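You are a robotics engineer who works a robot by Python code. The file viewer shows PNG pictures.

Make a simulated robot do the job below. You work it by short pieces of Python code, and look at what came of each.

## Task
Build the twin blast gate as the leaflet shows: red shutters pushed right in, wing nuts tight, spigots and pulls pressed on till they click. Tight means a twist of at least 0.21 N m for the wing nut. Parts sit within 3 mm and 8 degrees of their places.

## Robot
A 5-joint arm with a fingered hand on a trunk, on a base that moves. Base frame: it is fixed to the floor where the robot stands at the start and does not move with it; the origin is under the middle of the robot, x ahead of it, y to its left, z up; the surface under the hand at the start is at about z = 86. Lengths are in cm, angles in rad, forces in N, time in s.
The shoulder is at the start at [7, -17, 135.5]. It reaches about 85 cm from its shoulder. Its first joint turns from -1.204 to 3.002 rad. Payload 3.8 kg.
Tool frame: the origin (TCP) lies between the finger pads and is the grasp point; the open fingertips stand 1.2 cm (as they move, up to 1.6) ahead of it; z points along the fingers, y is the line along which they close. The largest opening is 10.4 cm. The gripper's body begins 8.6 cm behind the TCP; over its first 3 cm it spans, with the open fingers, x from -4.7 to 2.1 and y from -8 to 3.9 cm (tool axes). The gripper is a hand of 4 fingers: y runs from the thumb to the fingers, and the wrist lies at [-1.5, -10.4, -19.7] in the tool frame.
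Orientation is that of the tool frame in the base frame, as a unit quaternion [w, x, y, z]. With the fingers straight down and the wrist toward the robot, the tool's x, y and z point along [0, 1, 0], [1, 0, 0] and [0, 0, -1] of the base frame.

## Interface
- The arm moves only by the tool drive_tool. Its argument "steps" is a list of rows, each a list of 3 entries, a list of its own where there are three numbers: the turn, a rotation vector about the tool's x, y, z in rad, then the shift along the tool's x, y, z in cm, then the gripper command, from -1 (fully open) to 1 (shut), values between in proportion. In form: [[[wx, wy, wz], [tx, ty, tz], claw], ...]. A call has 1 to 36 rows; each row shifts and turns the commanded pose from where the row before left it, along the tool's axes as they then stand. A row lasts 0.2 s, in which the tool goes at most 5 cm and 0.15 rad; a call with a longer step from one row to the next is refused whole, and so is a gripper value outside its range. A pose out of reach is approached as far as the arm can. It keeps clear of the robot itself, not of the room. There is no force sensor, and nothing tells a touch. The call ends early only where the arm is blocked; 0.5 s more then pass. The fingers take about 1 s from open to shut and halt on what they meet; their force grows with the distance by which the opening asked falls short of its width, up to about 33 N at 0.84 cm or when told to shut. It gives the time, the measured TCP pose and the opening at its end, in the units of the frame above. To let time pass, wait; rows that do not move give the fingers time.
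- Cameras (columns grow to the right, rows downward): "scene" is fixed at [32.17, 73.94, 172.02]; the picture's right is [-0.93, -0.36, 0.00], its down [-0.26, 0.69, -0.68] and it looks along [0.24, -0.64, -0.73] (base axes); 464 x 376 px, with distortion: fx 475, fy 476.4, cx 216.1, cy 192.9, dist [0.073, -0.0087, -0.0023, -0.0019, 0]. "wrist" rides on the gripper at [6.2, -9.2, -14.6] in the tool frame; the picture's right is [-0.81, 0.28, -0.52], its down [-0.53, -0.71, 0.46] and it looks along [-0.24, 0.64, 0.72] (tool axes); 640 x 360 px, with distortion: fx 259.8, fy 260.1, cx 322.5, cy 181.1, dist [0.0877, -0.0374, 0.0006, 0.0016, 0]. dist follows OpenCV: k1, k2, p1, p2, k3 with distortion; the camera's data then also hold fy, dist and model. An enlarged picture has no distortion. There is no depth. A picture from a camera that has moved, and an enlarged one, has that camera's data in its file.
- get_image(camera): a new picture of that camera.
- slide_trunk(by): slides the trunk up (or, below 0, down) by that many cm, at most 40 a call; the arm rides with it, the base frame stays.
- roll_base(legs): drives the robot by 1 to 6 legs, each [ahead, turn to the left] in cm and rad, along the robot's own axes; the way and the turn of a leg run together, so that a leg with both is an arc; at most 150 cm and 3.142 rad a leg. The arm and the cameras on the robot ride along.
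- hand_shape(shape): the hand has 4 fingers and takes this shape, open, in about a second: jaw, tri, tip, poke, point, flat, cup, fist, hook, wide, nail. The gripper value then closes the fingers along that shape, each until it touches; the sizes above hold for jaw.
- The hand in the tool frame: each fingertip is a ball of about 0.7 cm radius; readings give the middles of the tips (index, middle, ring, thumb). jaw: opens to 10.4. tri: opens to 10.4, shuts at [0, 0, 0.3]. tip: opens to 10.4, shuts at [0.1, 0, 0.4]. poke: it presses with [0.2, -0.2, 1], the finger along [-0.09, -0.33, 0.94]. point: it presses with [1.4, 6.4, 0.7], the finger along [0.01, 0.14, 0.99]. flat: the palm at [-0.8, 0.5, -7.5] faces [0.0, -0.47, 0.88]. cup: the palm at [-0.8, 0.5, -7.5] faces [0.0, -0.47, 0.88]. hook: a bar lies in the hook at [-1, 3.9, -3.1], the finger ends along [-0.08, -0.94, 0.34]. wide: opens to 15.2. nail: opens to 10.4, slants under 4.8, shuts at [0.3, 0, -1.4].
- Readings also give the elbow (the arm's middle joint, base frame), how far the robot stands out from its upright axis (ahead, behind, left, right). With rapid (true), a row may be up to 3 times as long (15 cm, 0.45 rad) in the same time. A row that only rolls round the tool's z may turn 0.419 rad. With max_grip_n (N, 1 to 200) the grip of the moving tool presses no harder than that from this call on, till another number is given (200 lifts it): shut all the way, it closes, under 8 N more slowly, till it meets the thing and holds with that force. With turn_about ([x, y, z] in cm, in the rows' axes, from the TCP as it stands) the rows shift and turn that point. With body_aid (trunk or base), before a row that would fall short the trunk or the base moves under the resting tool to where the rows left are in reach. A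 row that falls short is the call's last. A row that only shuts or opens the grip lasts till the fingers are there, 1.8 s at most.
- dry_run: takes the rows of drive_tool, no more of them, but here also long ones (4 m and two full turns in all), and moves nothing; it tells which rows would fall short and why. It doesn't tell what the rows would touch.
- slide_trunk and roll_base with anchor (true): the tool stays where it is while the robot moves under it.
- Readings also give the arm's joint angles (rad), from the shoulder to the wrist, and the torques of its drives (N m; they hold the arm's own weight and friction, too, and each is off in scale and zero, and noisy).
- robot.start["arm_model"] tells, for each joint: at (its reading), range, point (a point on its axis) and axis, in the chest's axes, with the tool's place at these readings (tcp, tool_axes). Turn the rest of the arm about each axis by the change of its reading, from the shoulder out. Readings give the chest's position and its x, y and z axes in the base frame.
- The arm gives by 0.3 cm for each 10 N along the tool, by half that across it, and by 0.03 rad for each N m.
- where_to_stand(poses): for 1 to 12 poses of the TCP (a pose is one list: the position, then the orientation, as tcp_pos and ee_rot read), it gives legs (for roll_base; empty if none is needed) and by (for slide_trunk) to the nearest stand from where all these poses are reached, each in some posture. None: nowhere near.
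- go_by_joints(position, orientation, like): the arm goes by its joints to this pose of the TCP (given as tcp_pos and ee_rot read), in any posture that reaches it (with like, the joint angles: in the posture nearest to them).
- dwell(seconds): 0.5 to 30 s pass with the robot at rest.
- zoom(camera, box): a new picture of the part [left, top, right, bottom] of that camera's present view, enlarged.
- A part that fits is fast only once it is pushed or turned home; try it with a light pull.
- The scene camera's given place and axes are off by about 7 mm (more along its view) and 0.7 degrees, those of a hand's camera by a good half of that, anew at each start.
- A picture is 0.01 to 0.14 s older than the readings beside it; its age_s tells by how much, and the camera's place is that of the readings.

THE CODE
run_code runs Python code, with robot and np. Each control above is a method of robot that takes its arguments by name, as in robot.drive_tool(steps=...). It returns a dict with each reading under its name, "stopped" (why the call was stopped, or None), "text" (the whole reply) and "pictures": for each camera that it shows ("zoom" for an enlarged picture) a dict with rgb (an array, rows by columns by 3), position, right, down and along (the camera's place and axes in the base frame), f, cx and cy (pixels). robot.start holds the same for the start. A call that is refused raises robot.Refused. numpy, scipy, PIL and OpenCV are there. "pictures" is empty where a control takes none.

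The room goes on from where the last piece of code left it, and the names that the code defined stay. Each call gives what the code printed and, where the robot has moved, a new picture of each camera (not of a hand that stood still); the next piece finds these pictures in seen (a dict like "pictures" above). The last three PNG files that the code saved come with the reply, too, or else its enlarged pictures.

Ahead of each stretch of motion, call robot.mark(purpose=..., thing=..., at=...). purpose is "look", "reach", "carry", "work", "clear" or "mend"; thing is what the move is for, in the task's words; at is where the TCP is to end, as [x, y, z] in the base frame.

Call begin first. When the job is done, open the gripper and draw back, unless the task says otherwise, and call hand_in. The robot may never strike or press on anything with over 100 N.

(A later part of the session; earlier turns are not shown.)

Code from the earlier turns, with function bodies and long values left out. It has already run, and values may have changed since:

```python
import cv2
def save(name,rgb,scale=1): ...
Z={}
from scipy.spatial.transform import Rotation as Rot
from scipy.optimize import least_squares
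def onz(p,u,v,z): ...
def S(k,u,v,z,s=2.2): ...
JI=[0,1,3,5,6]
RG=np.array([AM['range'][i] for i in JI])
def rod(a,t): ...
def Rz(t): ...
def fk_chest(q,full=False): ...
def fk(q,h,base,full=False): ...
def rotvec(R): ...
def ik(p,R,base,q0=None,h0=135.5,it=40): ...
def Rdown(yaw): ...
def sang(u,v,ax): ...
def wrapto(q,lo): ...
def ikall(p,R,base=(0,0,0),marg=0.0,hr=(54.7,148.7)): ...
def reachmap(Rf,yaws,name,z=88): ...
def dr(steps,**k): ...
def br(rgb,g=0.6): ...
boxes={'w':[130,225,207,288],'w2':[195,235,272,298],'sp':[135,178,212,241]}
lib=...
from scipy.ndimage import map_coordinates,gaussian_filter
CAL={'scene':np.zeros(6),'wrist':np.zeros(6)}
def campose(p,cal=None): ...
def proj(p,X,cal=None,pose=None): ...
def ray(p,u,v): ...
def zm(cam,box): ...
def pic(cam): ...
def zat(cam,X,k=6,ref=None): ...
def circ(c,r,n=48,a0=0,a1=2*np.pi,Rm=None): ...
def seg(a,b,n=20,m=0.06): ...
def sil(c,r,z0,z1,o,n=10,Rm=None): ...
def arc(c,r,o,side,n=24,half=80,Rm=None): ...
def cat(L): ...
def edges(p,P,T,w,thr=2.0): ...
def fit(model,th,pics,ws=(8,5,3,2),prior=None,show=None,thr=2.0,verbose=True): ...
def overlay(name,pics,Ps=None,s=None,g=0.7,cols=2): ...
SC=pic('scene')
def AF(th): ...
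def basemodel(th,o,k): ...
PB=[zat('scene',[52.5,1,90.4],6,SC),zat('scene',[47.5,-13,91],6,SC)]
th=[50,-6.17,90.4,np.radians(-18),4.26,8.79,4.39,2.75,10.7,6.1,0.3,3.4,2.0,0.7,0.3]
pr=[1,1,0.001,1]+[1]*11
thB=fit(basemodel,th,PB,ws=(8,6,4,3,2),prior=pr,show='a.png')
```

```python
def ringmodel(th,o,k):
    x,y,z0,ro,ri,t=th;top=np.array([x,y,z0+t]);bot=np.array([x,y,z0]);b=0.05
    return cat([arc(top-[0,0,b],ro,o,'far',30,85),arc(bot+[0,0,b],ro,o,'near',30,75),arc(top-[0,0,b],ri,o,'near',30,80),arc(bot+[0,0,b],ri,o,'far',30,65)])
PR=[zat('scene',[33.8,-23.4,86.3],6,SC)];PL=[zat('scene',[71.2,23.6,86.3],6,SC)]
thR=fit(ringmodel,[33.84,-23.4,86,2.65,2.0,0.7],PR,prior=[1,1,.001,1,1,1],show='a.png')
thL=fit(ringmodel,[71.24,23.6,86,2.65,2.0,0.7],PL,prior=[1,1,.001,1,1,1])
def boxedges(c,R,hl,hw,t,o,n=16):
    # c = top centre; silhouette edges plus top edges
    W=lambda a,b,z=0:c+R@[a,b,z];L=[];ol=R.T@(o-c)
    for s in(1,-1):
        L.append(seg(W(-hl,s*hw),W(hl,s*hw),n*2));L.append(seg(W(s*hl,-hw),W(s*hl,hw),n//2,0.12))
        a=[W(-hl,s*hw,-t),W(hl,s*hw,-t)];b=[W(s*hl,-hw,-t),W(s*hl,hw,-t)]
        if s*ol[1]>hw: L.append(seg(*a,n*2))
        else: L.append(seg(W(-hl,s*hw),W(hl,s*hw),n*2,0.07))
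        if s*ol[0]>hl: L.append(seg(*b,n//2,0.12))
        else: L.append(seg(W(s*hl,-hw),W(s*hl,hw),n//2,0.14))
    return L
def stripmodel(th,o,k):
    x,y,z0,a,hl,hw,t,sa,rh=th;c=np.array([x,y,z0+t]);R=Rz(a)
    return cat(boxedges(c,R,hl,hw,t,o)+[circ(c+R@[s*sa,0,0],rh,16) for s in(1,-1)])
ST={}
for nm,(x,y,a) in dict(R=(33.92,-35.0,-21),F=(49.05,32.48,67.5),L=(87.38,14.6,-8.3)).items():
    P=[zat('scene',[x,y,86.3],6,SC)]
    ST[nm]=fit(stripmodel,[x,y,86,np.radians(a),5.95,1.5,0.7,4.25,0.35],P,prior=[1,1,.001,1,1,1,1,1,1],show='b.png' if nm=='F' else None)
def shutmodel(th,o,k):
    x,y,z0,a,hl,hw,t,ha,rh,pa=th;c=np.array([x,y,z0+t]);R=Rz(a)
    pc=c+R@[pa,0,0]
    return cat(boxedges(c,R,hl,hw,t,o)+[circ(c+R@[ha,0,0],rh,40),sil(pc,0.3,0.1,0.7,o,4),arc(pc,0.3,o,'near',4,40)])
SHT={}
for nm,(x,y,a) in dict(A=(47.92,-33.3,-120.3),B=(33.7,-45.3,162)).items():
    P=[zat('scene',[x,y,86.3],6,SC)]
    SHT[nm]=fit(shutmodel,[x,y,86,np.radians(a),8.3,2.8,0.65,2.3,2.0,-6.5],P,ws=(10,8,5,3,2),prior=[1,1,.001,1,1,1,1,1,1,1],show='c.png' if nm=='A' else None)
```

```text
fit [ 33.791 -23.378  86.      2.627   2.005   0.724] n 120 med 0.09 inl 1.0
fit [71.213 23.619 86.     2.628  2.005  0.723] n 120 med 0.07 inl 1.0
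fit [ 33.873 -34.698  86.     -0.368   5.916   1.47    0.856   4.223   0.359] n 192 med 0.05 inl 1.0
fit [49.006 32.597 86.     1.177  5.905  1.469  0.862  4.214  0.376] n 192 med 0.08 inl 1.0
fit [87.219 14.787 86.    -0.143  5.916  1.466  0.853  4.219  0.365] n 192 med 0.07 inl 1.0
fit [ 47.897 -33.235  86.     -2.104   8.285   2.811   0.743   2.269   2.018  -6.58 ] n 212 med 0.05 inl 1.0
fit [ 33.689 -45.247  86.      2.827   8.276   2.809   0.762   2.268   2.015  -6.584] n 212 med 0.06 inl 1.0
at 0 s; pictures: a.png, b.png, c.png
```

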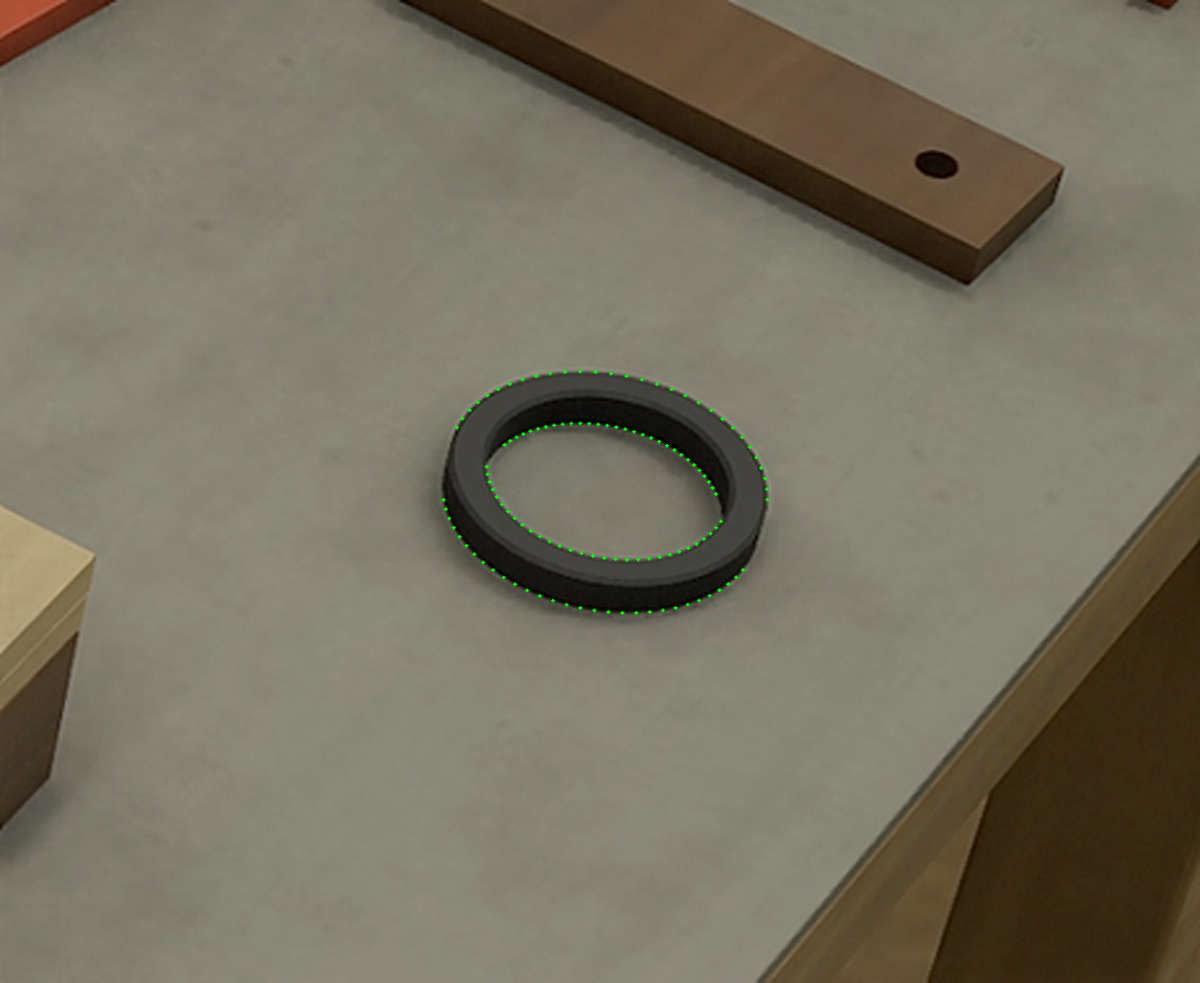

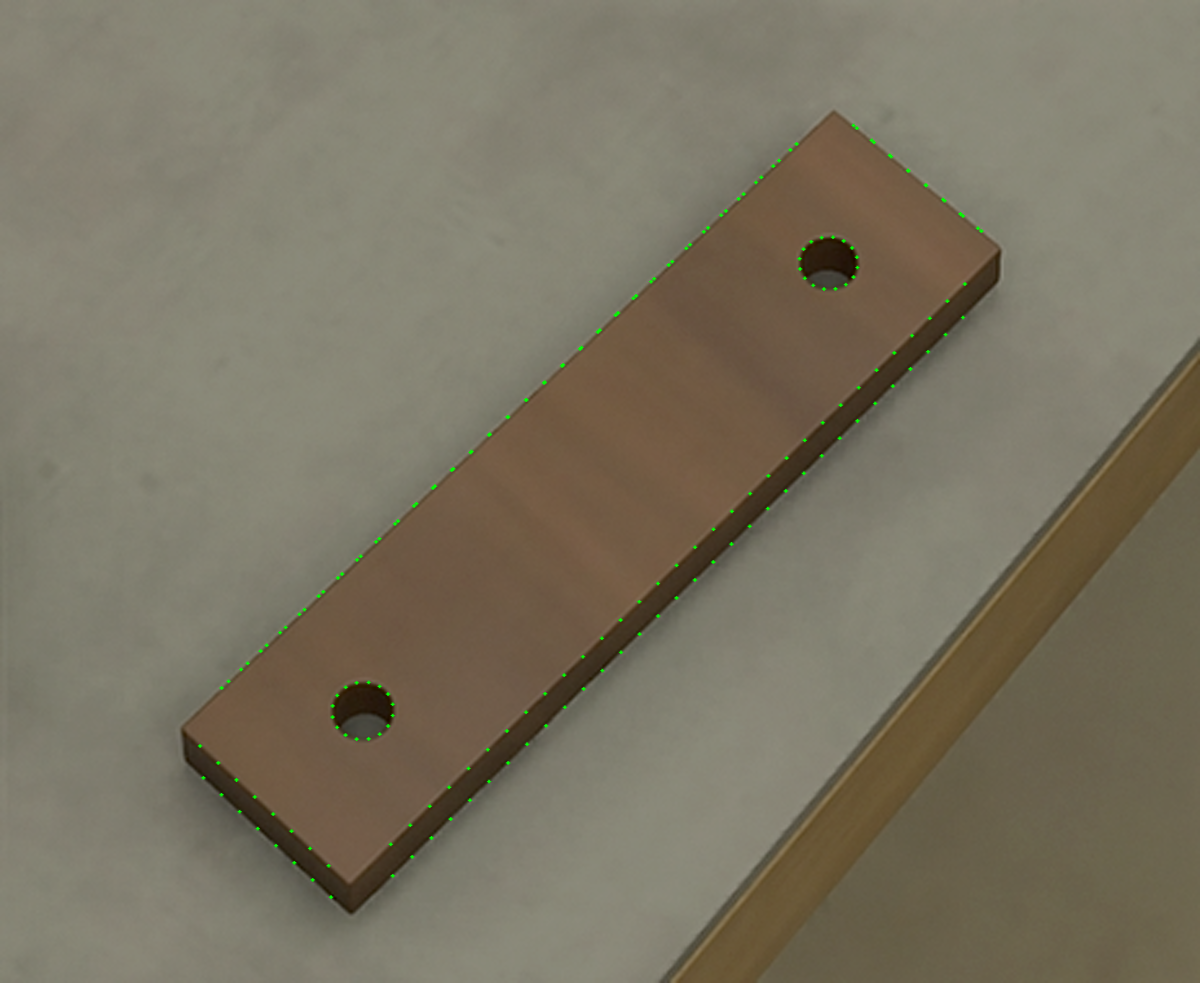

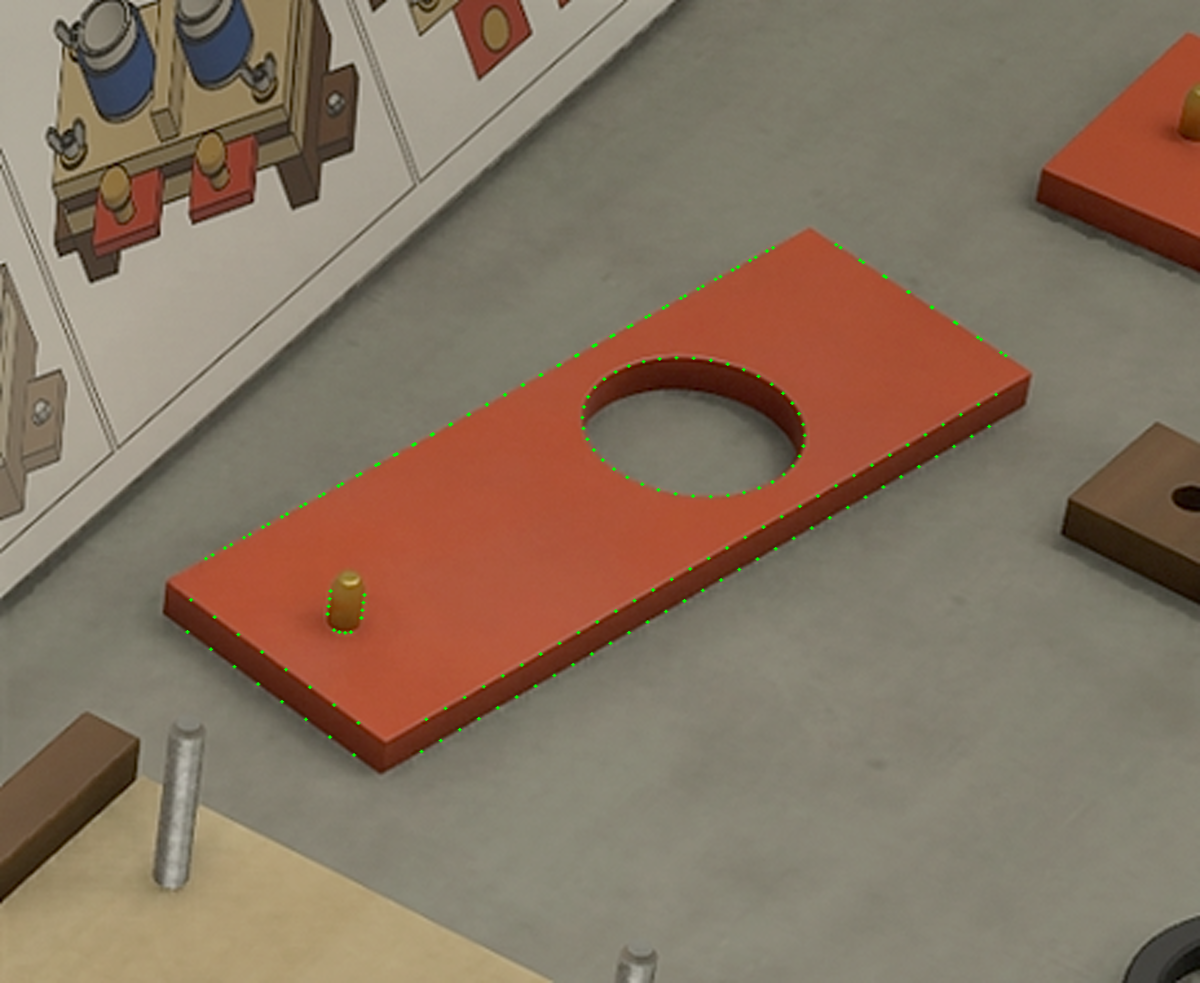

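```python
lib2=r'''
G={};GP={}
def par(n,v,s):
    G[n]=float(v);GP[n]=(float(v),s)
OBJ={};OBS=[]
def gv(names): return np.array([G[n] for n in names])
def setcal():
    CAL['scene']=gv(['cs%d'%i for i in range(6)]);CAL['wrist']=gv(['cw%d'%i for i in range(6)])
def picnames(p):
    n=['c%s%d'%(p['cam'][0],i) for i in range(6)]
    if p['cam']=='wrist': n+=['st%s_%d'%(p['stop'],i) for i in range(6)]
    return n
def posefrom(p,v):
    q=dict(p);q.pop('adj',None);o,R=campose(q,v[:6])
    if len(v)>6:
        dR=Rot.from_rotvec(v[6:9]).as_matrix();o=p['tcp']+dR@(o-p['tcp'])+v[9:12];R=dR@R
    return o,R
_cp=campose
def campose(p,cal=None):
    if cal is None and p['cam']=='wrist' and 'st%s_0'%p.get('stop') in G and p.get('useadj',True): return posefrom(p,gv(picnames(p)))
    return _cp(p,cal)
def newstop(name,sr=0.002,sp=0.06):
    for i in range(6): par('st%s_%d'%(name,i),0,sr if i<3 else sp)
def addobs(p,name,w=3,thr=2.0):
    m,names=OBJ[name];P,T=m(gv(names),campose(p)[0],0);E,nn,ok=edges(p,P,T,w,thr)
    if ok.sum()>8: OBS.append(dict(p=p,name=name,E=E,nn=nn,ok=ok))
def reobs(w,sel=None):
    for ob in OBS:
        if sel and not sel(ob): continue
        m,names=OBJ[ob['name']];P,T=m(gv(names),campose(ob['p'])[0],0);ob['E'],ob['nn'],ob['ok']=edges(ob['p'],P,T,w)
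def obres(ob,v):
    m,names=OBJ[ob['name']];k=len(names);po=posefrom(ob['p'],v[k:])
    return np.sum((proj(ob['p'],m(v[:k],po[0],0)[0],pose=po)-ob['E'])*ob['nn'],1)[ob['ok']]
def BA(it=3,sig=None,verbose=False):
    N=list(G);ix={n:i for i,n in enumerate(N)}
    for _ in range(it):
        x=gv(N);x0=np.array([GP[n][0] for n in N]);s0=np.array([GP[n][1] for n in N])
        H=np.diag(1/s0**2);g=(x-x0)/s0**2
        for ob in OBS:
            names=OBJ[ob['name']][1]+picnames(ob['p']);v=gv(names);r=obres(ob,v)
            if len(r)<3: continue
            J=np.stack([(obres(ob,v+1e-5*np.eye(len(v))[i])-r)/1e-5 for i in range(len(v))],1)
            sg=sig or (0.35 if ob['p']['cam']=='scene' else 0.8)
            w=1/(1+(r/sg)**2)/sg**2/4;ii=np.array([ix[n] for n in names])
            np.add.at(H,(ii[:,None],ii[None]),J.T@(w[:,None]*J));np.add.at(g,ii,J.T@(w*r))
            ob['med']=np.median(np.abs(r));ob['inl']=np.mean(np.abs(r)<1.5)
        x=x-np.linalg.solve(H,g)
        for n,v in zip(N,x): G[n]=v
        setcal()
    BA.sd=dict(zip(N,np.sqrt(np.diag(np.linalg.inv(H)))))
    if verbose:
        for ob in OBS: print(ob['p']['cam'],ob['p'].get('stop'),ob['name'],int(ob['ok'].sum()),round(ob['med'],2),round(ob['inl'],2))
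def showG(pre):
    print(' '.join('%s=%.4f(%.4f)'%(n,G[n],BA.sd.get(n,0)) for n in G if any(n.startswith(a) for a in pre)))
def mpts(p,names):
    return np.vstack([OBJ[n][0](gv(OBJ[n][1]),campose(p)[0],0)[0] for n in names])
'''
open('lib2.py','w').write(lib2);exec(lib2)
for i in range(6):
    par('cs%d'%i,0,0.009 if i<3 else (0.5 if i<5 else 0.9));par('cw%d'%i,0,0.005 if i<3 else (0.25 if i<5 else 0.4))
par('zt',86,0.4)
nb=['bx','by','bz','ba','b_sa','b_sb','b_hb','b_rr','b_pl','b_pw','b_rs','b_hs','b_ri','b_dz','b_rp']
t0=thB.copy();t0[:3]=onz(PB[0],*proj(PB[0],thB[:3])[0],90.95);t0[4:]*=0.993;t0[11]=3.35
for n,v in zip(nb,t0): par(n,v,1.0)
OBJ['base']=(basemodel,nb)
for n,v in zip(['r_ro','r_ri','r_t'],thR[3:]): par(n,v,0.3)
for nm,t in dict(R=thR,L=thL).items():
    par('ring%sx'%nm,t[0],2);par('ring%sy'%nm,t[1],2);OBJ['ring'+nm]=(ringmodel,['ring%sx'%nm,'ring%sy'%nm,'zt','r_ro','r_ri','r_t'])
ns=['s_hl','s_hw','s_t','b_sa','s_rh']
for n,v in zip(ns,ST['R'][4:]):
    if n not in G: par(n,v,0.3)
for nm,t in ST.items():
    for k,v in zip('xya',t[[0,1,3]]): par('strip'+nm+k,v,2)
    OBJ['strip'+nm]=(stripmodel,['strip%sx'%nm,'strip%sy'%nm,'zt','strip%sa'%nm]+ns)
nh=['h_hl','h_hw','h_t','h_ha','h_rh','h_pa']
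for n,v in zip(nh,SHT['A'][4:]): par(n,v,0.3)
for nm,t in SHT.items():
    for k,v in zip('xya',t[[0,1,3]]): par('shut'+nm+k,v,2)
    OBJ['shut'+nm]=(shutmodel,['shut%sx'%nm,'shut%sy'%nm,'zt','shut%sa'%nm]+nh)
for p in PB: addobs(p,'base',3)
for n in OBJ:
    if n!='base': addobs(zat('scene',[G[n+'x'],G[n+'y'],86.3],6,SC),n,3)
BA(4);reobs(2);BA(4,verbose=True);showG(['cs','zt','b','r_','s_','h_'])
W0=pic('wrist');W0['stop']='0';W0['tcp']=np.array(robot.start['tcp_pos']);newstop('0')
def wz(ref,X,k=4):
    p=zat('wrist',X,k,ref);p['stop']=ref['stop'];p['tcp']=ref['tcp'];return p
PW=[wz(W0,[50,-12,91],2.5),wz(W0,[49,-30,86.7],2.5)]
overlay('a.png',PW,[mpts(p,['base','shutA']) for p in PW])
```

```text
scene None base 249 0.12 0.98
scene None base 260 0.1 0.99
scene None ringR 120 0.09 1.0
scene None ringL 120 0.08 1.0
scene None stripR 192 0.07 1.0
scene None stripF 192 0.08 1.0
scene None stripL 192 0.09 1.0
scene None shutA 212 0.08 1.0
scene None shutB 212 0.06 1.0
cs0=-0.0009(0.0008) cs1=0.0001(0.0042) cs2=-0.0004(0.0046) cs3=-0.0075(0.4395) cs4=-0.0684(0.3585) cs5=-0.1579(0.7858) zt=85.9417(0.3425) bx=49.8611(0.4844) by=-5.5802(0.4706) bz=90.9852(0.3463) ba=-0.3141(0.0062) b_sa=4.2227(0.0304) b_sb=8.7572(0.0641) b_hb=4.3779(0.0319) b_rr=2.7115(0.0198) b_pl=10.5659(0.0767) b_pw=6.0325(0.0440) b_rs=0.2969(0.0039) b_hs=3.3163(0.0311) b_ri=1.9920(0.0159) b_dz=0.7964(0.0094) b_rp=0.2931(0.0054) r_ro=2.6295(0.0197) r_ri=2.0078(0.0156) r_t=0.7281(0.0181) s_hl=5.9189(0.0423) s_hw=1.4706(0.0106) s_t=0.8602(0.0090) s_rh=0.3689(0.0044) h_hl=8.2854(0.0594) h_hw=2.8103(0.0204) h_t=0.7554(0.0093) h_ha=2.2682(0.0183) h_rh=2.0176(0.0152) h_pa=-6.5907(0.0486)
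at 0 s; pictures: a.png
```

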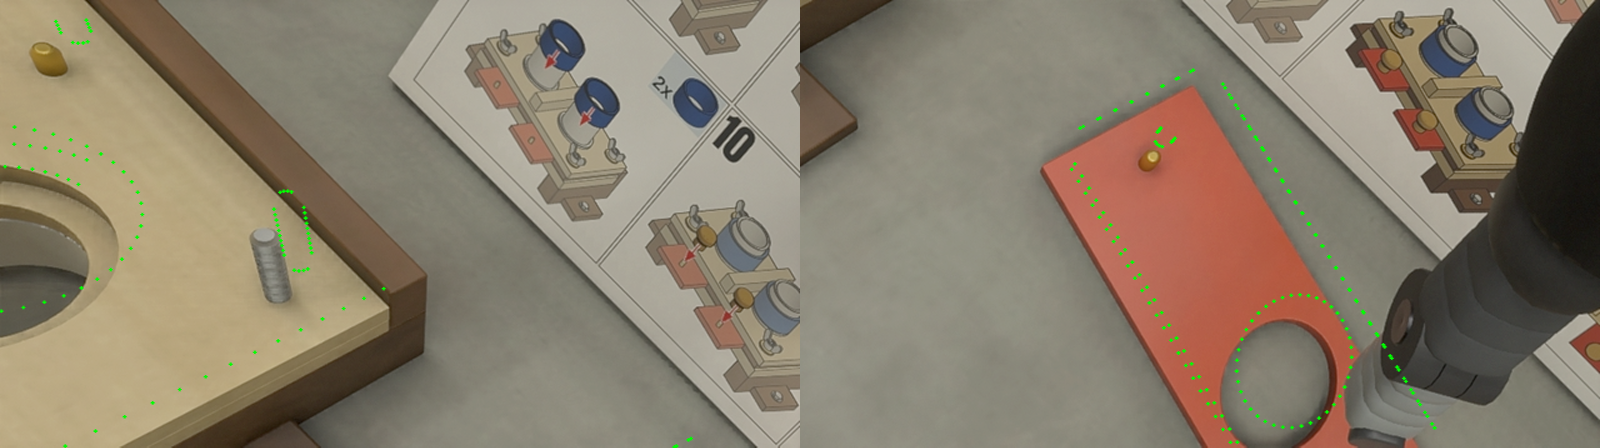

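```python
def BW(a,b,z=0): return gv(['bx','by','bz'])+Rz(G['ba'])@[a,b,z]
def SW(n,a,b,z=0): return np.array([G[n+'x'],G[n+'y'],G['zt']])+Rz(G[n+'a'])@[a,b,z]
cl=[(0,BW(G['b_sa'],-G['b_sb']),(279,294)),(0,BW(G['b_sa'],-G['b_sb'],3.3),(264,237)),(0,BW(G['b_sa'],0),(54,66)),
    (1,SW('shutA',G['h_pa'],0,.75),(349,163)),(1,SW('shutA',-8.28,2.81,.75),(393,86)),(1,SW('shutA',-8.28,-2.81,.75),(241,167)),(1,SW('shutA',2.27,0,.75),(479,390))]
s=least_squares(lambda d:np.concatenate([proj(PW[k],X+d)[0]-(np.array(uv)+.5)/1.25+.5 for k,X,uv in cl]),np.zeros(3));print(s.x,s.fun)
d=s.x
Rs=campose(SC)[1]
for i in range(3): G['cs%d'%(3+i)]+=(Rs.T@d)[i]
G['zt']+=d[2];G['bz']+=d[2];G['bx']+=d[0];G['by']+=d[1]
for n in OBJ:
    if n!='base': G[n+'x']+=d[0];G[n+'y']+=d[1]
setcal()
addobs(PW[0],'base',6);addobs(PW[1],'shutA',6)
for w in (5,4,3,2):
    BA(3);reobs(w,lambda o:o['p']['cam']=='wrist')
BA(3,verbose=True);showG(['c','zt','bx','by','bz','ba','b_sa','st0','ringR'])
overlay('a.png',PW,[mpts(p,['base','shutA']) for p in PW])
```

```text
[-0.878 -0.059 -0.632] [-0.851  0.369 -0.73  -1.606  0.359  0.907 -1.244  1.733  0.955  0.859  1.26   0.167  0.613 -2.012]
scene None base 249 0.12 0.98
scene None base 260 0.09 0.99
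scene None ringR 120 0.09 1.0
scene None ringL 120 0.08 1.0
scene None stripR 192 0.07 1.0
scene None stripF 192 0.08 1.0
scene None stripL 192 0.09 1.0
scene None shutA 212 0.08 1.0
scene None shutB 212 0.06 1.0
wrist 0 base 80 0.1 1.0
wrist 0 shutA 158 0.1 0.98
cs0=-0.0010(0.0008) cw0=-0.0009(0.0033) cs1=0.0005(0.0025) cw1=0.0047(0.0030) cs2=-0.0001(0.0027) cw2=0.0040(0.0031) cs3=0.4763(0.3647) cw3=0.1456(0.2216) cs4=0.2124(0.2570) cw4=-0.2599(0.2187) cs5=0.1030(0.6820) cw5=-0.0342(0.2899) zt=85.6395(0.2673) bx=49.3462(0.2547) by=-5.7098(0.2402) bz=90.6193(0.2539) ba=-0.3145(0.0036) b_sa=4.2206(0.0248) ringRx=33.2400(0.2761) ringRy=-23.4460(0.2434) st0_0=-0.0001(0.0019) st0_1=-0.0001(0.0019) st0_2=-0.0010(0.0019) st0_3=0.0125(0.0597) st0_4=0.0013(0.0597) st0_5=0.0117(0.0595)
at 0 s; pictures: a.png
```

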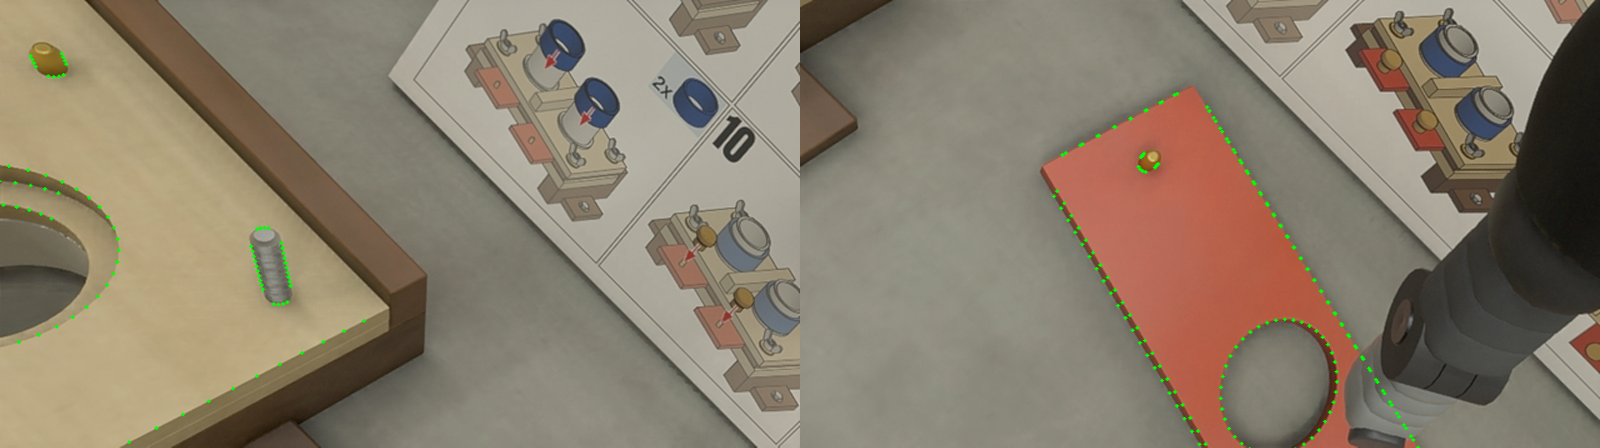

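```python
def quatR(q): return Rot.from_quat([q[1],q[2],q[3],q[0]]).as_matrix()
def Rquat(R):
    q=Rot.from_matrix(R).as_quat();return [float(q[3]),float(q[0]),float(q[1]),float(q[2])]
LAST=robot.start
def tips(r): return np.array(r['fingertips'])@quatR(r['ee_rot']).T+r['tcp_pos']
def ballpts(p,c,r=0.7,n=24):
    o=campose(p)[0];d=(c-o)/np.linalg.norm(c-o);a=np.cross(d,[0.1,0.2,1]);a/=np.linalg.norm(a)
    return np.vstack([circ(c,r,n,Rm=np.c_[a,np.cross(d,a),d])[0],c])
T=tips(LAST)
ps=[zat('scene',T[3]+[0,0,3],6,SC),zat('scene',T[0]+[0,0,3],6,SC),wz(W0,T[3],4),wz(W0,T[0],4)]
overlay('a.png',ps,[np.vstack([ballpts(p,c) for c in T]) for p in ps],g=0.5)
```

```text
at 0 s; pictures: a.png
```

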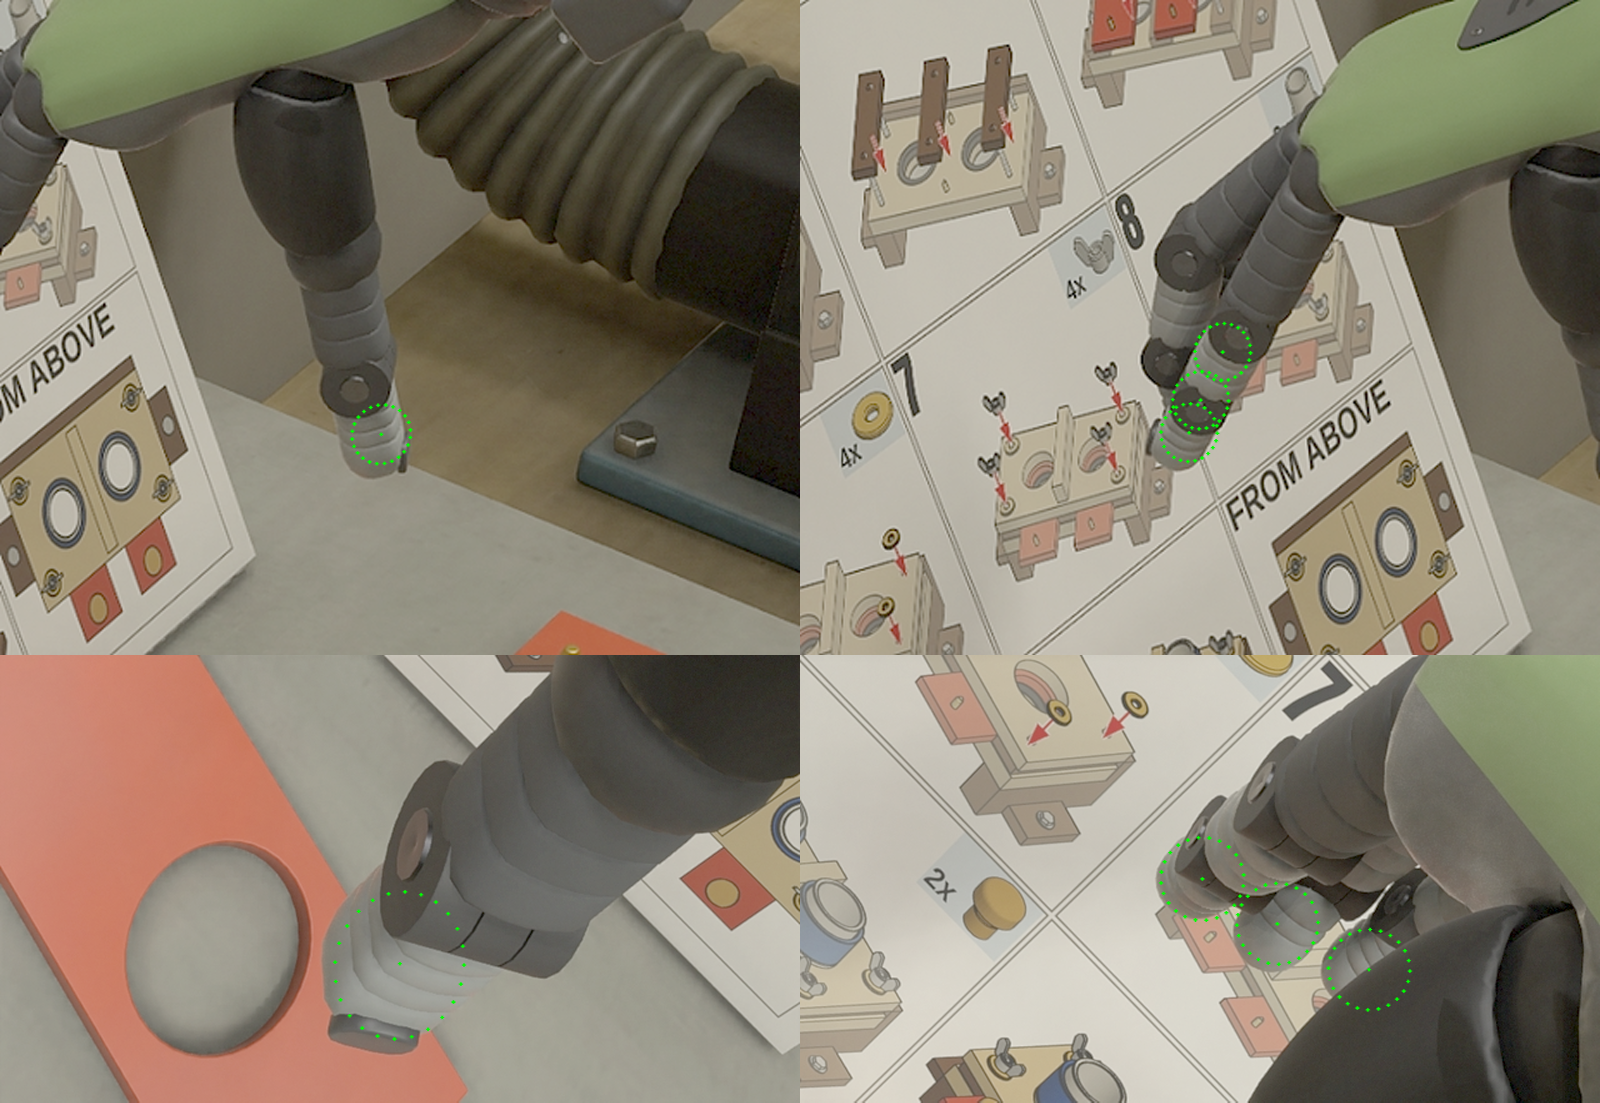

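```python
O=np.array([29.6,-11.5]);eu=np.array([np.cos(np.radians(72)),np.sin(np.radians(72))]);ev=np.array([eu[1],-eu[0]])
def UV(u,v): return O+u*eu+v*ev
def toUV(p): return np.array([(np.array(p[:2])-O)@eu,(np.array(p[:2])-O)@ev])
def margin(q): return min((q-RG[:,0]).min(),(RG[:,1]-q).min())
def options(P,yaws,xy,heads=range(-40,110,4),marg=0.08,hmax=143):
    out=[]
    for yaw in yaws:
        for th in heads:
            for q,h in ikall(P,Rdown(np.radians(yaw)),[xy[0],xy[1],np.radians(th)],marg=marg,hr=(100,hmax)):
                out.append((yaw,th,q,h))
    return out
def summ(o):
    d={}
    for yaw,th,q,h in o: d.setdefault((yaw,int(q[4]>0)),[]).append((th,round(h)))
    return {k:(v[0],v[-1]) for k,v in d.items()}
ops={'ringR':([33.2,-23.4,87],[30,60,90]),'ringL':([70.7,23.6,87],[0,30,60]),'stripR':([33.3,-34.7,87],[69,-111]),'stripF':([48.5,32.6,87],[-22.5,157.5]),
'stripL':([86.7,14.8,87],[81.8,-98.2]),'shutA':([50.5,-27.7,87],[-30.5,149.5]),'shutB':([39.3,-47.2,87],[72,-108]),'cover':([79.4,0.3,88],[57.5,-122.5]),
'asmC':([49.3,-5.7,92],[72,-108,-18,162]),'asmR':([46.6,-14,92],[72,-108]),'asmL':([52,2.6,92],[72,-108]),'asmSh':([42,-3,92],[72,-108,162,-18]),'sleeve2':([87,27,88],[10,30,50])}
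for uv in [None,(20,-27)]:
    xy=(0,0) if uv is None else UV(*uv);print('STAND',xy)
    for k,(P,yaws) in ops.items(): print('  ',k,summ(options(P,yaws,xy)))
```

```text
STAND (0, 0)
   ringR {(30, 1): ((4, 125), (24, 141)), (60, 1): ((-8, 113), (8, 129)), (90, 1): ((-4, 116), (4, 126))}
   ringL {(0, 1): ((56, 106), (68, 142)), (30, 1): ((104, 139), (108, 140)), (60, 1): ((52, 106), (108, 139))}
   stripR {(69, 1): ((-16, 110), (0, 129))}
   stripF {(-22.5, 1): ((88, 138), (88, 138)), (157.5, 1): ((72, 112), (84, 125))}
   stripL {}
   shutA {(-30.5, 1): ((0, 117), (20, 142))}
   shutB {(72, 1): ((-12, 106), (0, 123)), (72, 0): ((64, 126), (64, 126)), (-108, 1): ((4, 138), (4, 138))}
   cover {(57.5, 1): ((44, 103), (88, 126)), (57.5, 0): ((92, 101), (96, 118))}
   asmC {(72, 1): ((20, 113), (52, 143)), (-18, 1): ((36, 130), (60, 143))}
   asmR {(72, 1): ((12, 117), (40, 141))}
   asmL {(72, 1): ((32, 118), (60, 142))}
   asmSh {(72, 1): ((20, 112), (52, 142))}
   sleeve2 {(10, 1): ((76, 105), (92, 103))}
STAND [10.102 15.865]
   ringR {(30, 1): ((-32, 112), (-4, 136)), (60, 1): ((-28, 115), (-16, 128)), (90, 1): ((-24, 120), (-24, 120))}
   ringL {(0, 1): ((40, 123), (56, 142)), (30, 0): ((4, 142), (12, 127)), (30, 1): ((60, 131), (72, 139)), (60, 1): ((36, 109), (76, 142))}
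   stripR {(69, 1): ((-28, 114), (-20, 124)), (-111, 1): ((-12, 135), (-8, 140))}
   stripF {(-22.5, 1): ((92, 138), (96, 141)), (157.5, 1): ((56, 117), (64, 126))}
   stripL {(81.8, 1): ((48, 101), (80, 121)), (81.8, 0): ((88, 114), (88, 114)), (-98.2, 1): ((64, 126), (68, 127))}
   shutA {(-30.5, 1): ((12, 134), (16, 137))}
   shutB {(72, 1): ((-12, 108), (-12, 108)), (-108, 1): ((-16, 131), (-12, 138))}
   cover {(57.5, 1): ((24, 102), (80, 137)), (57.5, 0): ((88, 133), (92, 129)), (-122.5, 1): ((44, 132), (48, 135))}
   asmC {(72, 1): ((0, 118), (16, 135)), (-18, 1): ((4, 131), (24, 134))}
   asmR {(72, 1): ((-8, 119), (8, 135))}
   asmL {(72, 1): ((8, 113), (32, 138))}
   asmSh {(72, 1): ((0, 124), (8, 131))}
   sleeve2 {(10, 1): ((32, 106), (36, 137)), (30, 1): ((84, 134), (108, 137)), (50, 1): ((44, 105), (100, 135)), (50, 0): ((108, 131), (108, 131))}
at 0 s; pictures: none, as the robot has not moved
```

```python
Z['sand']=zm('scene',[300,0,464,133]);Z['wall']=zm('scene',[60,0,260,162])
save('a.png',br(Z['sand']['rgb'],0.5),2.2);save('b.png',br(Z['wall']['rgb'],0.5),2.2)
```

```text
at 0 s; pictures: a.png, b.png
```

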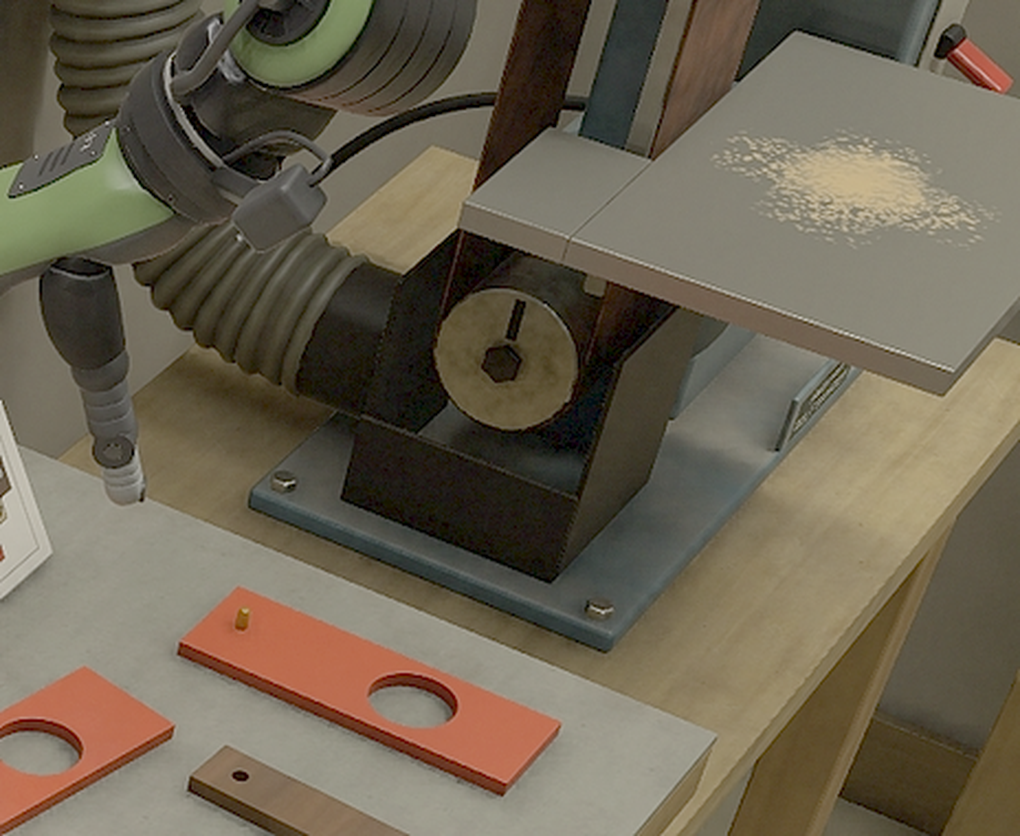

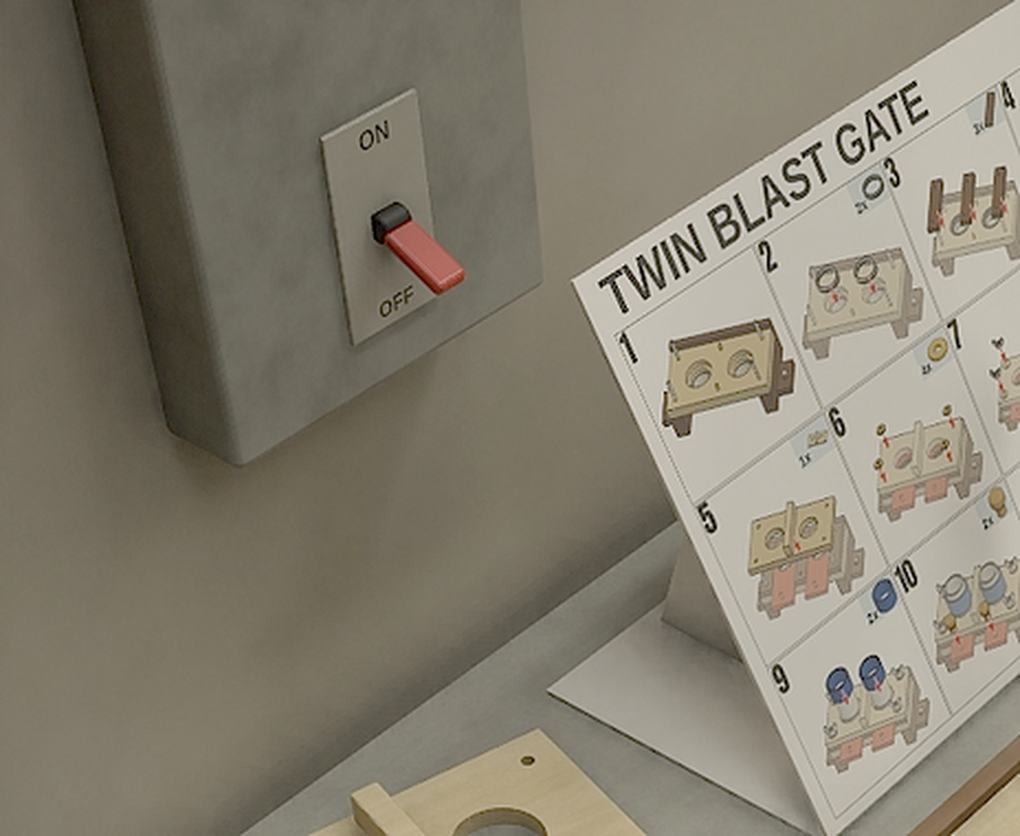

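```python
def SU(k,u,v,z): 
    p=S(k,u,v,z);return np.r_[toUV(p),z]
def Splane(k,u,v,axis,val,s=2.2):
    o,d=ray(Z[k],(u+.5)/s-.5,(v+.5)/s-.5);e=np.r_[eu if axis=='u' else ev,0];t=(val-(o-np.r_[O,0])@e)/(d@e);p=o+t*d;return np.r_[toUV(p),p[2]]
zt=G['zt']
print('table corner',SU('sand',715,735,zt),SU('sand',0,445,zt),'back',SU('wall',240,835,zt),SU('wall',675,522,zt))
print('leaflet bottom',SU('e',303,803,zt),SU('d',960,520,zt))
u0=SU('e',303,803,zt)[0]
print('leaflet top left',Splane('wall',572,281,'u',u0))
print('box back bottom',Splane('wall',168,428,'v',59))
b=Splane('wall',168,428,'v',59);print(Splane('wall',240,465,'u',b[0]));v=Splane('wall',240,465,'u',b[0])[1];print(Splane('wall',542,283,'v',v),'lever',Splane('wall',385,222,'v',v-1),Splane('wall',452,282,'v',v-6))
print('leg2',SU('rb',432,258,0),SU('rb',384,229,0))
for z in(74,78,82): print(z,'bench2 edge',SU('sand',760,770,z),SU('sand',1019,430,z),'sander base',SU('sand',610,650,z),SU('sand',250,508,z),SU('sand',553,582,z+1.5),SU('sand',342,498,z+1.5))
for z in(95,100,105,110): print(z,'sander table',SU('sand',465,203,z),SU('sand',953,375,z),SU('sand',800,32,z))
print('upright',[[np.round(SU('rack',*p,z),1) for p in[(232,0),(566,835),(45,0),(460,835)]] for z in(86,110,130,140)])
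```

```text
table corner [-38.442  -0.015  85.639] [-38.013  37.886  85.639] back [29.36  54.198 85.639] [-4.498 54.174 85.639]
leaflet bottom [11.109 30.325 85.639] [-31.613  30.912  85.639]
leaflet top left [ 11.109  45.644 111.975]
box back bottom [ 25.002  59.    105.738]
[ 25.002  54.04  105.868]
[  4.771  54.04  105.696] lever [ 15.309  53.04  114.138] [ 16.219  48.04  113.419]
leg2 [-45.85    3.986   0.   ] [-45.939   8.476   0.   ]
74 bench2 edge [-53.417   0.323  74.   ] [-92.665   1.098  74.   ] sander base [-58.057  10.592  74.   ] [-57.662  31.978  74.   ] [-59.633  15.02   75.5  ] [-59.592  27.605  75.5  ]
78 bench2 edge [-47.886  -0.688  78.   ] [-85.528   0.056  78.   ] sander base [-52.336   9.161  78.   ] [-51.957  29.673  78.   ] [-53.757  13.384  79.5  ] [-53.719  25.446  79.5  ]
82 bench2 edge [-42.355  -1.698  82.   ] [-78.392  -0.986  82.   ] sander base [-46.615   7.731  82.   ] [-46.252  27.368  82.   ] [-47.882  11.747  83.5  ] [-47.845  23.287  83.5  ]
95 sander table [-58.045  24.52   95.   ] [-57.837  -0.344  95.   ] [-86.255  18.657  95.   ]
100 sander table [-48.939  21.336 100.   ] [-48.745  -1.909 100.   ] [-75.312  15.855 100.   ]
105 sander table [-39.834  18.152 105.   ] [-39.653  -3.474 105.   ] [-64.37   13.053 105.   ]
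110 sander table [-30.728  14.968 110.   ] [-30.56   -5.039 110.   ] [-53.428  10.251 110.   ]
upright [[array([45.6, 64.3, 86. ]), array([67. , 12.4, 86. ]), array([52.5, 72.8, 86. ]), array([69.8, 15.9, 86. ])], [array([ 55.7,  39.5, 110. ]), array([ 71.1,   2.1, 110. ]), array([ 60.7,  45.7, 110. ]), array([ 73.2,   4.6, 110. ])], [array([ 64.2,  18.8, 130. ]), array([ 74.6,  -6.5, 130. ]), array([ 67.5,  23. , 130. ]), array([ 76. ,  -4.8, 130. ])], [array([ 68.4,   8.5, 140. ]), array([ 76.3, -10.8, 140. ]), array([ 70.9,  11.7, 140. ]), array([ 77.4,  -9.5, 140. ])]]
at 0 s; pictures: none, as the robot has not moved
```

```python
lib3=r'''
LOG=[]
def upd(r):
    global LAST
    LAST=r;LOG.append({k:v for k,v in r.items() if k not in('pictures','text')})
    if r['stopped']: print('STOPPED:',r['stopped'])
    return r
def qnow(): return np.array(LAST['joint angles'])[JI]
def hnow(): return LAST['chest position'][2]
def bnow():
    c=LAST['chest position'];a=LAST['chest axes'][0];return np.array([c[0],c[1],np.arctan2(a[1],a[0])])
def pnow(): return np.array(LAST['tcp_pos'],float)
def Rnow(): return quatR(LAST['ee_rot'])
def ypr(R): 
    yaw=np.arctan2(R[1,1],R[0,1]);return np.degrees(np.r_[yaw,rotvec(Rdown(yaw).T@R)[:2]])
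def Rt(yaw,tx=0,ty=0): return Rdown(np.radians(yaw))@Rot.from_rotvec(np.radians([tx,ty,0])).as_matrix()
def st():
    p,R=fk(qnow(),hnow(),bnow())
    print('t',LAST['time_s'],'tcp',pnow(),'ypr',ypr(Rnow()),'w',LAST['grip_width'],'q',qnow(),'h',hnow(),'base',np.r_[bnow()[:2],np.degrees(bnow()[2])],'moderr',pnow()-p,rotvec(Rnow()@R.T),'tq',np.array(LAST['joint torques'])[JI])
GRIP=[-1.0]
def gcmd(w): return float(np.clip(1-2*w/10.4,-1,1))
def rows_from(poses,grips):
    return [[[float(x) for x in rotvec(R0.T@R1)],[float(x) for x in R0.T@(p1-p0)],float(g)] for (p0,R0),(p1,R1),g in zip(poses[:-1],poses[1:],grips)]
def qpath(qs,vmax=3.6,wmax=0.125,nmin=2):
    """smooth joint path through the waypoints qs"""
    from scipy.interpolate import PchipInterpolator
    qs=np.array(qs);d=np.r_[0,np.cumsum(np.linalg.norm(np.diff(qs,axis=0),axis=1)+1e-6)]
    f=PchipInterpolator(d/d[-1],qs) if len(qs)>2 else (lambda s:qs[0]+np.asarray(s)[:,None]*(qs[1]-qs[0]))
    s=np.linspace(0,1,80);P=[fk_chest(q) for q in f(s)]
    c=np.r_[0,np.cumsum([max(np.linalg.norm(b[0]-a[0])/vmax,np.linalg.norm(rotvec(a[1].T@b[1]))/wmax,1e-9) for a,b in zip(P[:-1],P[1:])])]
    n=max(nmin,int(np.ceil(c[-1]+1.6)))
    v=np.minimum(1,np.minimum(np.arange(1,n+1),np.arange(n,0,-1))/2.6);v=np.r_[0,np.cumsum(v)]/v.sum()
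    return f(np.interp(v*c[-1],c,s))
HS_=[((-1.2,-3,-10),4.6),((-1.4,-6.5,-14.5),4.6),((-1.2,2.5,-7.5),3.3),((6.6,-10,-15.8),3.0),((-1.5,-10.45,-19.7),6.0),((0,-4,-4),2.0),((-1,4.5,-3),2.6)]
def spheres(q,h,b):
    p,R,pts,_=fk(q,h,b,True);C=[p+R@np.array(c) for c,r in HS_];r=[r for c,r in HS_]
    for t in(0.25,0.5,0.75): C.append(pts[3]+t*(pts[2]-pts[3]));r.append(5.5)
    C.append(pts[2]);r.append(7)
    for t in(0.33,0.66): C.append(pts[2]+t*(pts[1]-pts[2]));r.append(6.5)
    C=np.array(C);return np.c_[(C[:,:2]-O)@eu,(C[:,:2]-O)@ev,C[:,2]],np.array(r)
BOX={'table':([-38.4,0,80],[62,54,85.8]),'wall':([-200,59,0],[200,90,250]),'swbox':([4.5,54,105.5],[25.5,60,150]),'lever':([14,47.5,111],[18,54,117]),
     'upright':([66.5,7,0],[140,60,220]),'sandtab':([-85,-3,80],[-49,24,100.5]),'sandbelt':([-85,12,80],[-50,32,140])}
def clear(q,h,b):
    C,r=spheres(q,h,b);out={}
    for n,(lo,hi) in BOX.items():
        d=np.linalg.norm(np.maximum(np.maximum(np.array(lo)-C,C-np.array(hi)),0),axis=1)-r
        out[n]=(d[:5].min() if n=='table' and d[:5].min()<d[7:].min() else d[7:].min()) if n=='table' else d.min()
    a=np.array([11.3,30.3,85.7]);e1=np.array([-1.,0,0]);e2=np.array([0,15.3,26.3]);L=np.linalg.norm(e2);e2/=L
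    D=C-a;near=np.clip(D@e1,0,43)[:,None]*e1+np.clip(D@e2,0,L)[:,None]*e2
    out['leaflet']=(np.linalg.norm(D-near,axis=1)-r).min()
    return out
def pathclear(states):
    best={}
    for s in states:
        for n,d in clear(*s).items(): best[n]=min(best.get(n,99),d)
    zs=[fk(*s)[0][2] for s in states]
    return {n:round(float(d),1) for n,d in best.items() if d<8},'tcp z %.1f..%.1f'%(min(zs),max(zs))
def arm(qs,grip=None,go=True,vmax=3.6,wmax=0.125,q0=None,nmin=2,**kw):
    qs=np.atleast_2d(qs);Q=qpath(np.vstack([qnow() if q0 is None else q0,qs]),vmax,wmax,nmin);h,b=hnow(),bnow()
    g=GRIP[0] if grip is None else grip
    rows=rows_from([fk(q,h,b) for q in Q],[g]*(len(Q)-1))
    if not go:
        print(len(rows),'rows',pathclear([(q,h,b) for q in Q]))
        for i in range(0,len(rows),36):
            if i==0: print('dry:',robot.dry_run(steps=rows[:36])['text'].split('\n')[0])
        return rows
    GRIP[0]=g
    for i in range(0,len(rows),36):
        r=upd(robot.drive_tool(steps=rows[i:i+36],**kw))
        if r['stopped']: print(r['text']);break
    return r
def trunk(by): return upd(robot.slide_trunk(by=float(by)))
def grip(g,**kw):
    GRIP[0]=g;return upd(robot.drive_tool(steps=[[[0,0,0],[0,0,0],float(g)]],**kw))
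def shape(s):
    GRIP[0]=-1.0;return upd(robot.hand_shape(shape=s))
def roll(legs): return upd(robot.roll_base(legs=[[float(a),float(b)] for a,b in legs]))
def mark(purpose,thing,at): robot.mark(purpose=purpose,thing=thing,at=[round(float(x),1) for x in at])
def solve(p,R,b=None,near=None,marg=0.02):
    s=ikall(p,R,bnow() if b is None else b,marg=marg)
    near=qnow() if near is None else near
    if not s: return None
    return min(s,key=lambda x:np.linalg.norm(x[0]-near))
NS=[0]
def wpic():
    p=pic('wrist');key=(tuple(LAST['tcp_pos']),tuple(LAST['ee_rot']))
    if getattr(wpic,'key',None)!=key:
        NS[0]+=1;newstop(str(NS[0]));wpic.key=key
    p['stop']=str(NS[0]);p['tcp']=pnow();return p
'''
open('lib3.py','w').write(lib3);exec(lib3);upd(robot.start);st()
Pr=np.array([G['ringRx'],G['ringRy'],G['zt']+1.3])
for yaw in (40,50,60,70):
    s=solve(Pr,Rt(yaw));print(yaw,s)
    for th in (16,20,24,28,32):
        print('    place',th,solve(BW(0,-G['b_hb'],1.3),Rt(yaw),[0,0,np.radians(th)],s[0]))
q,h=solve(Pr,Rt(55));rows=arm(q,go=False)
```

```text
t 0.0 tcp [ 49.96 -32.36 102.93] ypr [0.    0.081 0.081] w 10.36 q [-0.925  2.396  2.002 -0.431  2.396] h 135.53 base [-0.04 -0.09  0.  ] moderr [-0.014 -0.013  0.075] [ 0.001  0.001 -0.   ] tq [12.4   5.65 -1.41 -0.44  0.26]
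40 (array([-0.896,  1.915,  2.394, -0.4  ,  1.355]), np.float64(122.52581686930621))
    place 16 (array([-0.695,  2.388,  2.326, -0.389,  2.081]), np.float64(118.71191701954334))
    place 20 (array([-0.798,  2.209,  2.307, -0.477,  1.942]), np.float64(123.10556518337657))
    place 24 (array([-0.861,  2.03 ,  2.279, -0.522,  1.812]), np.float64(126.54083974302803))
    place 28 (array([-0.9  ,  1.85 ,  2.241, -0.539,  1.684]), np.float64(129.60304682128793))
    place 32 (array([-0.922,  1.669,  2.19 , -0.535,  1.557]), np.float64(132.57831216276776))
50 (array([-0.906,  1.958,  2.329, -0.237,  1.249]), np.float64(122.93892923884624))
    place 16 (array([-0.659,  2.34 ,  2.273, -0.214,  1.907]), np.float64(118.04070751796388))
    place 20 (array([-0.777,  2.166,  2.25 , -0.307,  1.768]), np.float64(123.11229842758809))
    place 24 (array([-0.85 ,  1.999,  2.216, -0.351,  1.645]), np.float64(126.93866665417364))
    place 28 (array([-0.898,  1.836,  2.173, -0.367,  1.531]), np.float64(130.21474105242447))
    place 32 (array([-0.929,  1.677,  2.121, -0.362,  1.425]), np.float64(133.23426558310422))
60 (array([-0.914,  2.017,  2.27 , -0.083,  1.156]), np.float64(122.97218478391152))
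    place 16 (array([-0.629,  2.322,  2.214, -0.033,  1.764]), np.float64(117.1143122472421))
    place 20 (array([-0.765,  2.157,  2.188, -0.135,  1.624]), np.float64(122.92774594282648))
    place 24 (array([-0.848,  2.003,  2.152, -0.181,  1.509]), np.float64(127.0800633792575))
    place 28 (array([-0.904,  1.855,  2.108, -0.198,  1.408]), np.float64(130.4887863770881))
    place 32 (array([-0.942,  1.712,  2.057, -0.196,  1.316]), np.float64(133.49635509366055))
70 (array([-0.92 ,  2.086,  2.217,  0.061,  1.067]), np.float64(122.70891148254012))
    place 16 (array([-0.595,  2.331,  2.152,  0.156,  1.648]), np.float64(115.57020596384405))
    place 20 (array([-0.755,  2.172,  2.127,  0.037,  1.501]), np.float64(122.38809085443094))
    place 24 (array([-0.85 ,  2.029,  2.089, -0.014,  1.393]), np.float64(126.89071852955142))
    place 28 (array([-0.913,  1.893,  2.045, -0.036,  1.301]), np.float64(130.42792675410738))
    place 32 (array([-0.957,  1.763,  1.997, -0.039,  1.22 ]), np.float64(133.43249163972925))
10 rows ({'leaflet': 7.4}, 'tcp z 99.2..102.9')
dry: every row is in reach
at 0 s; pictures: scene, wrist
```

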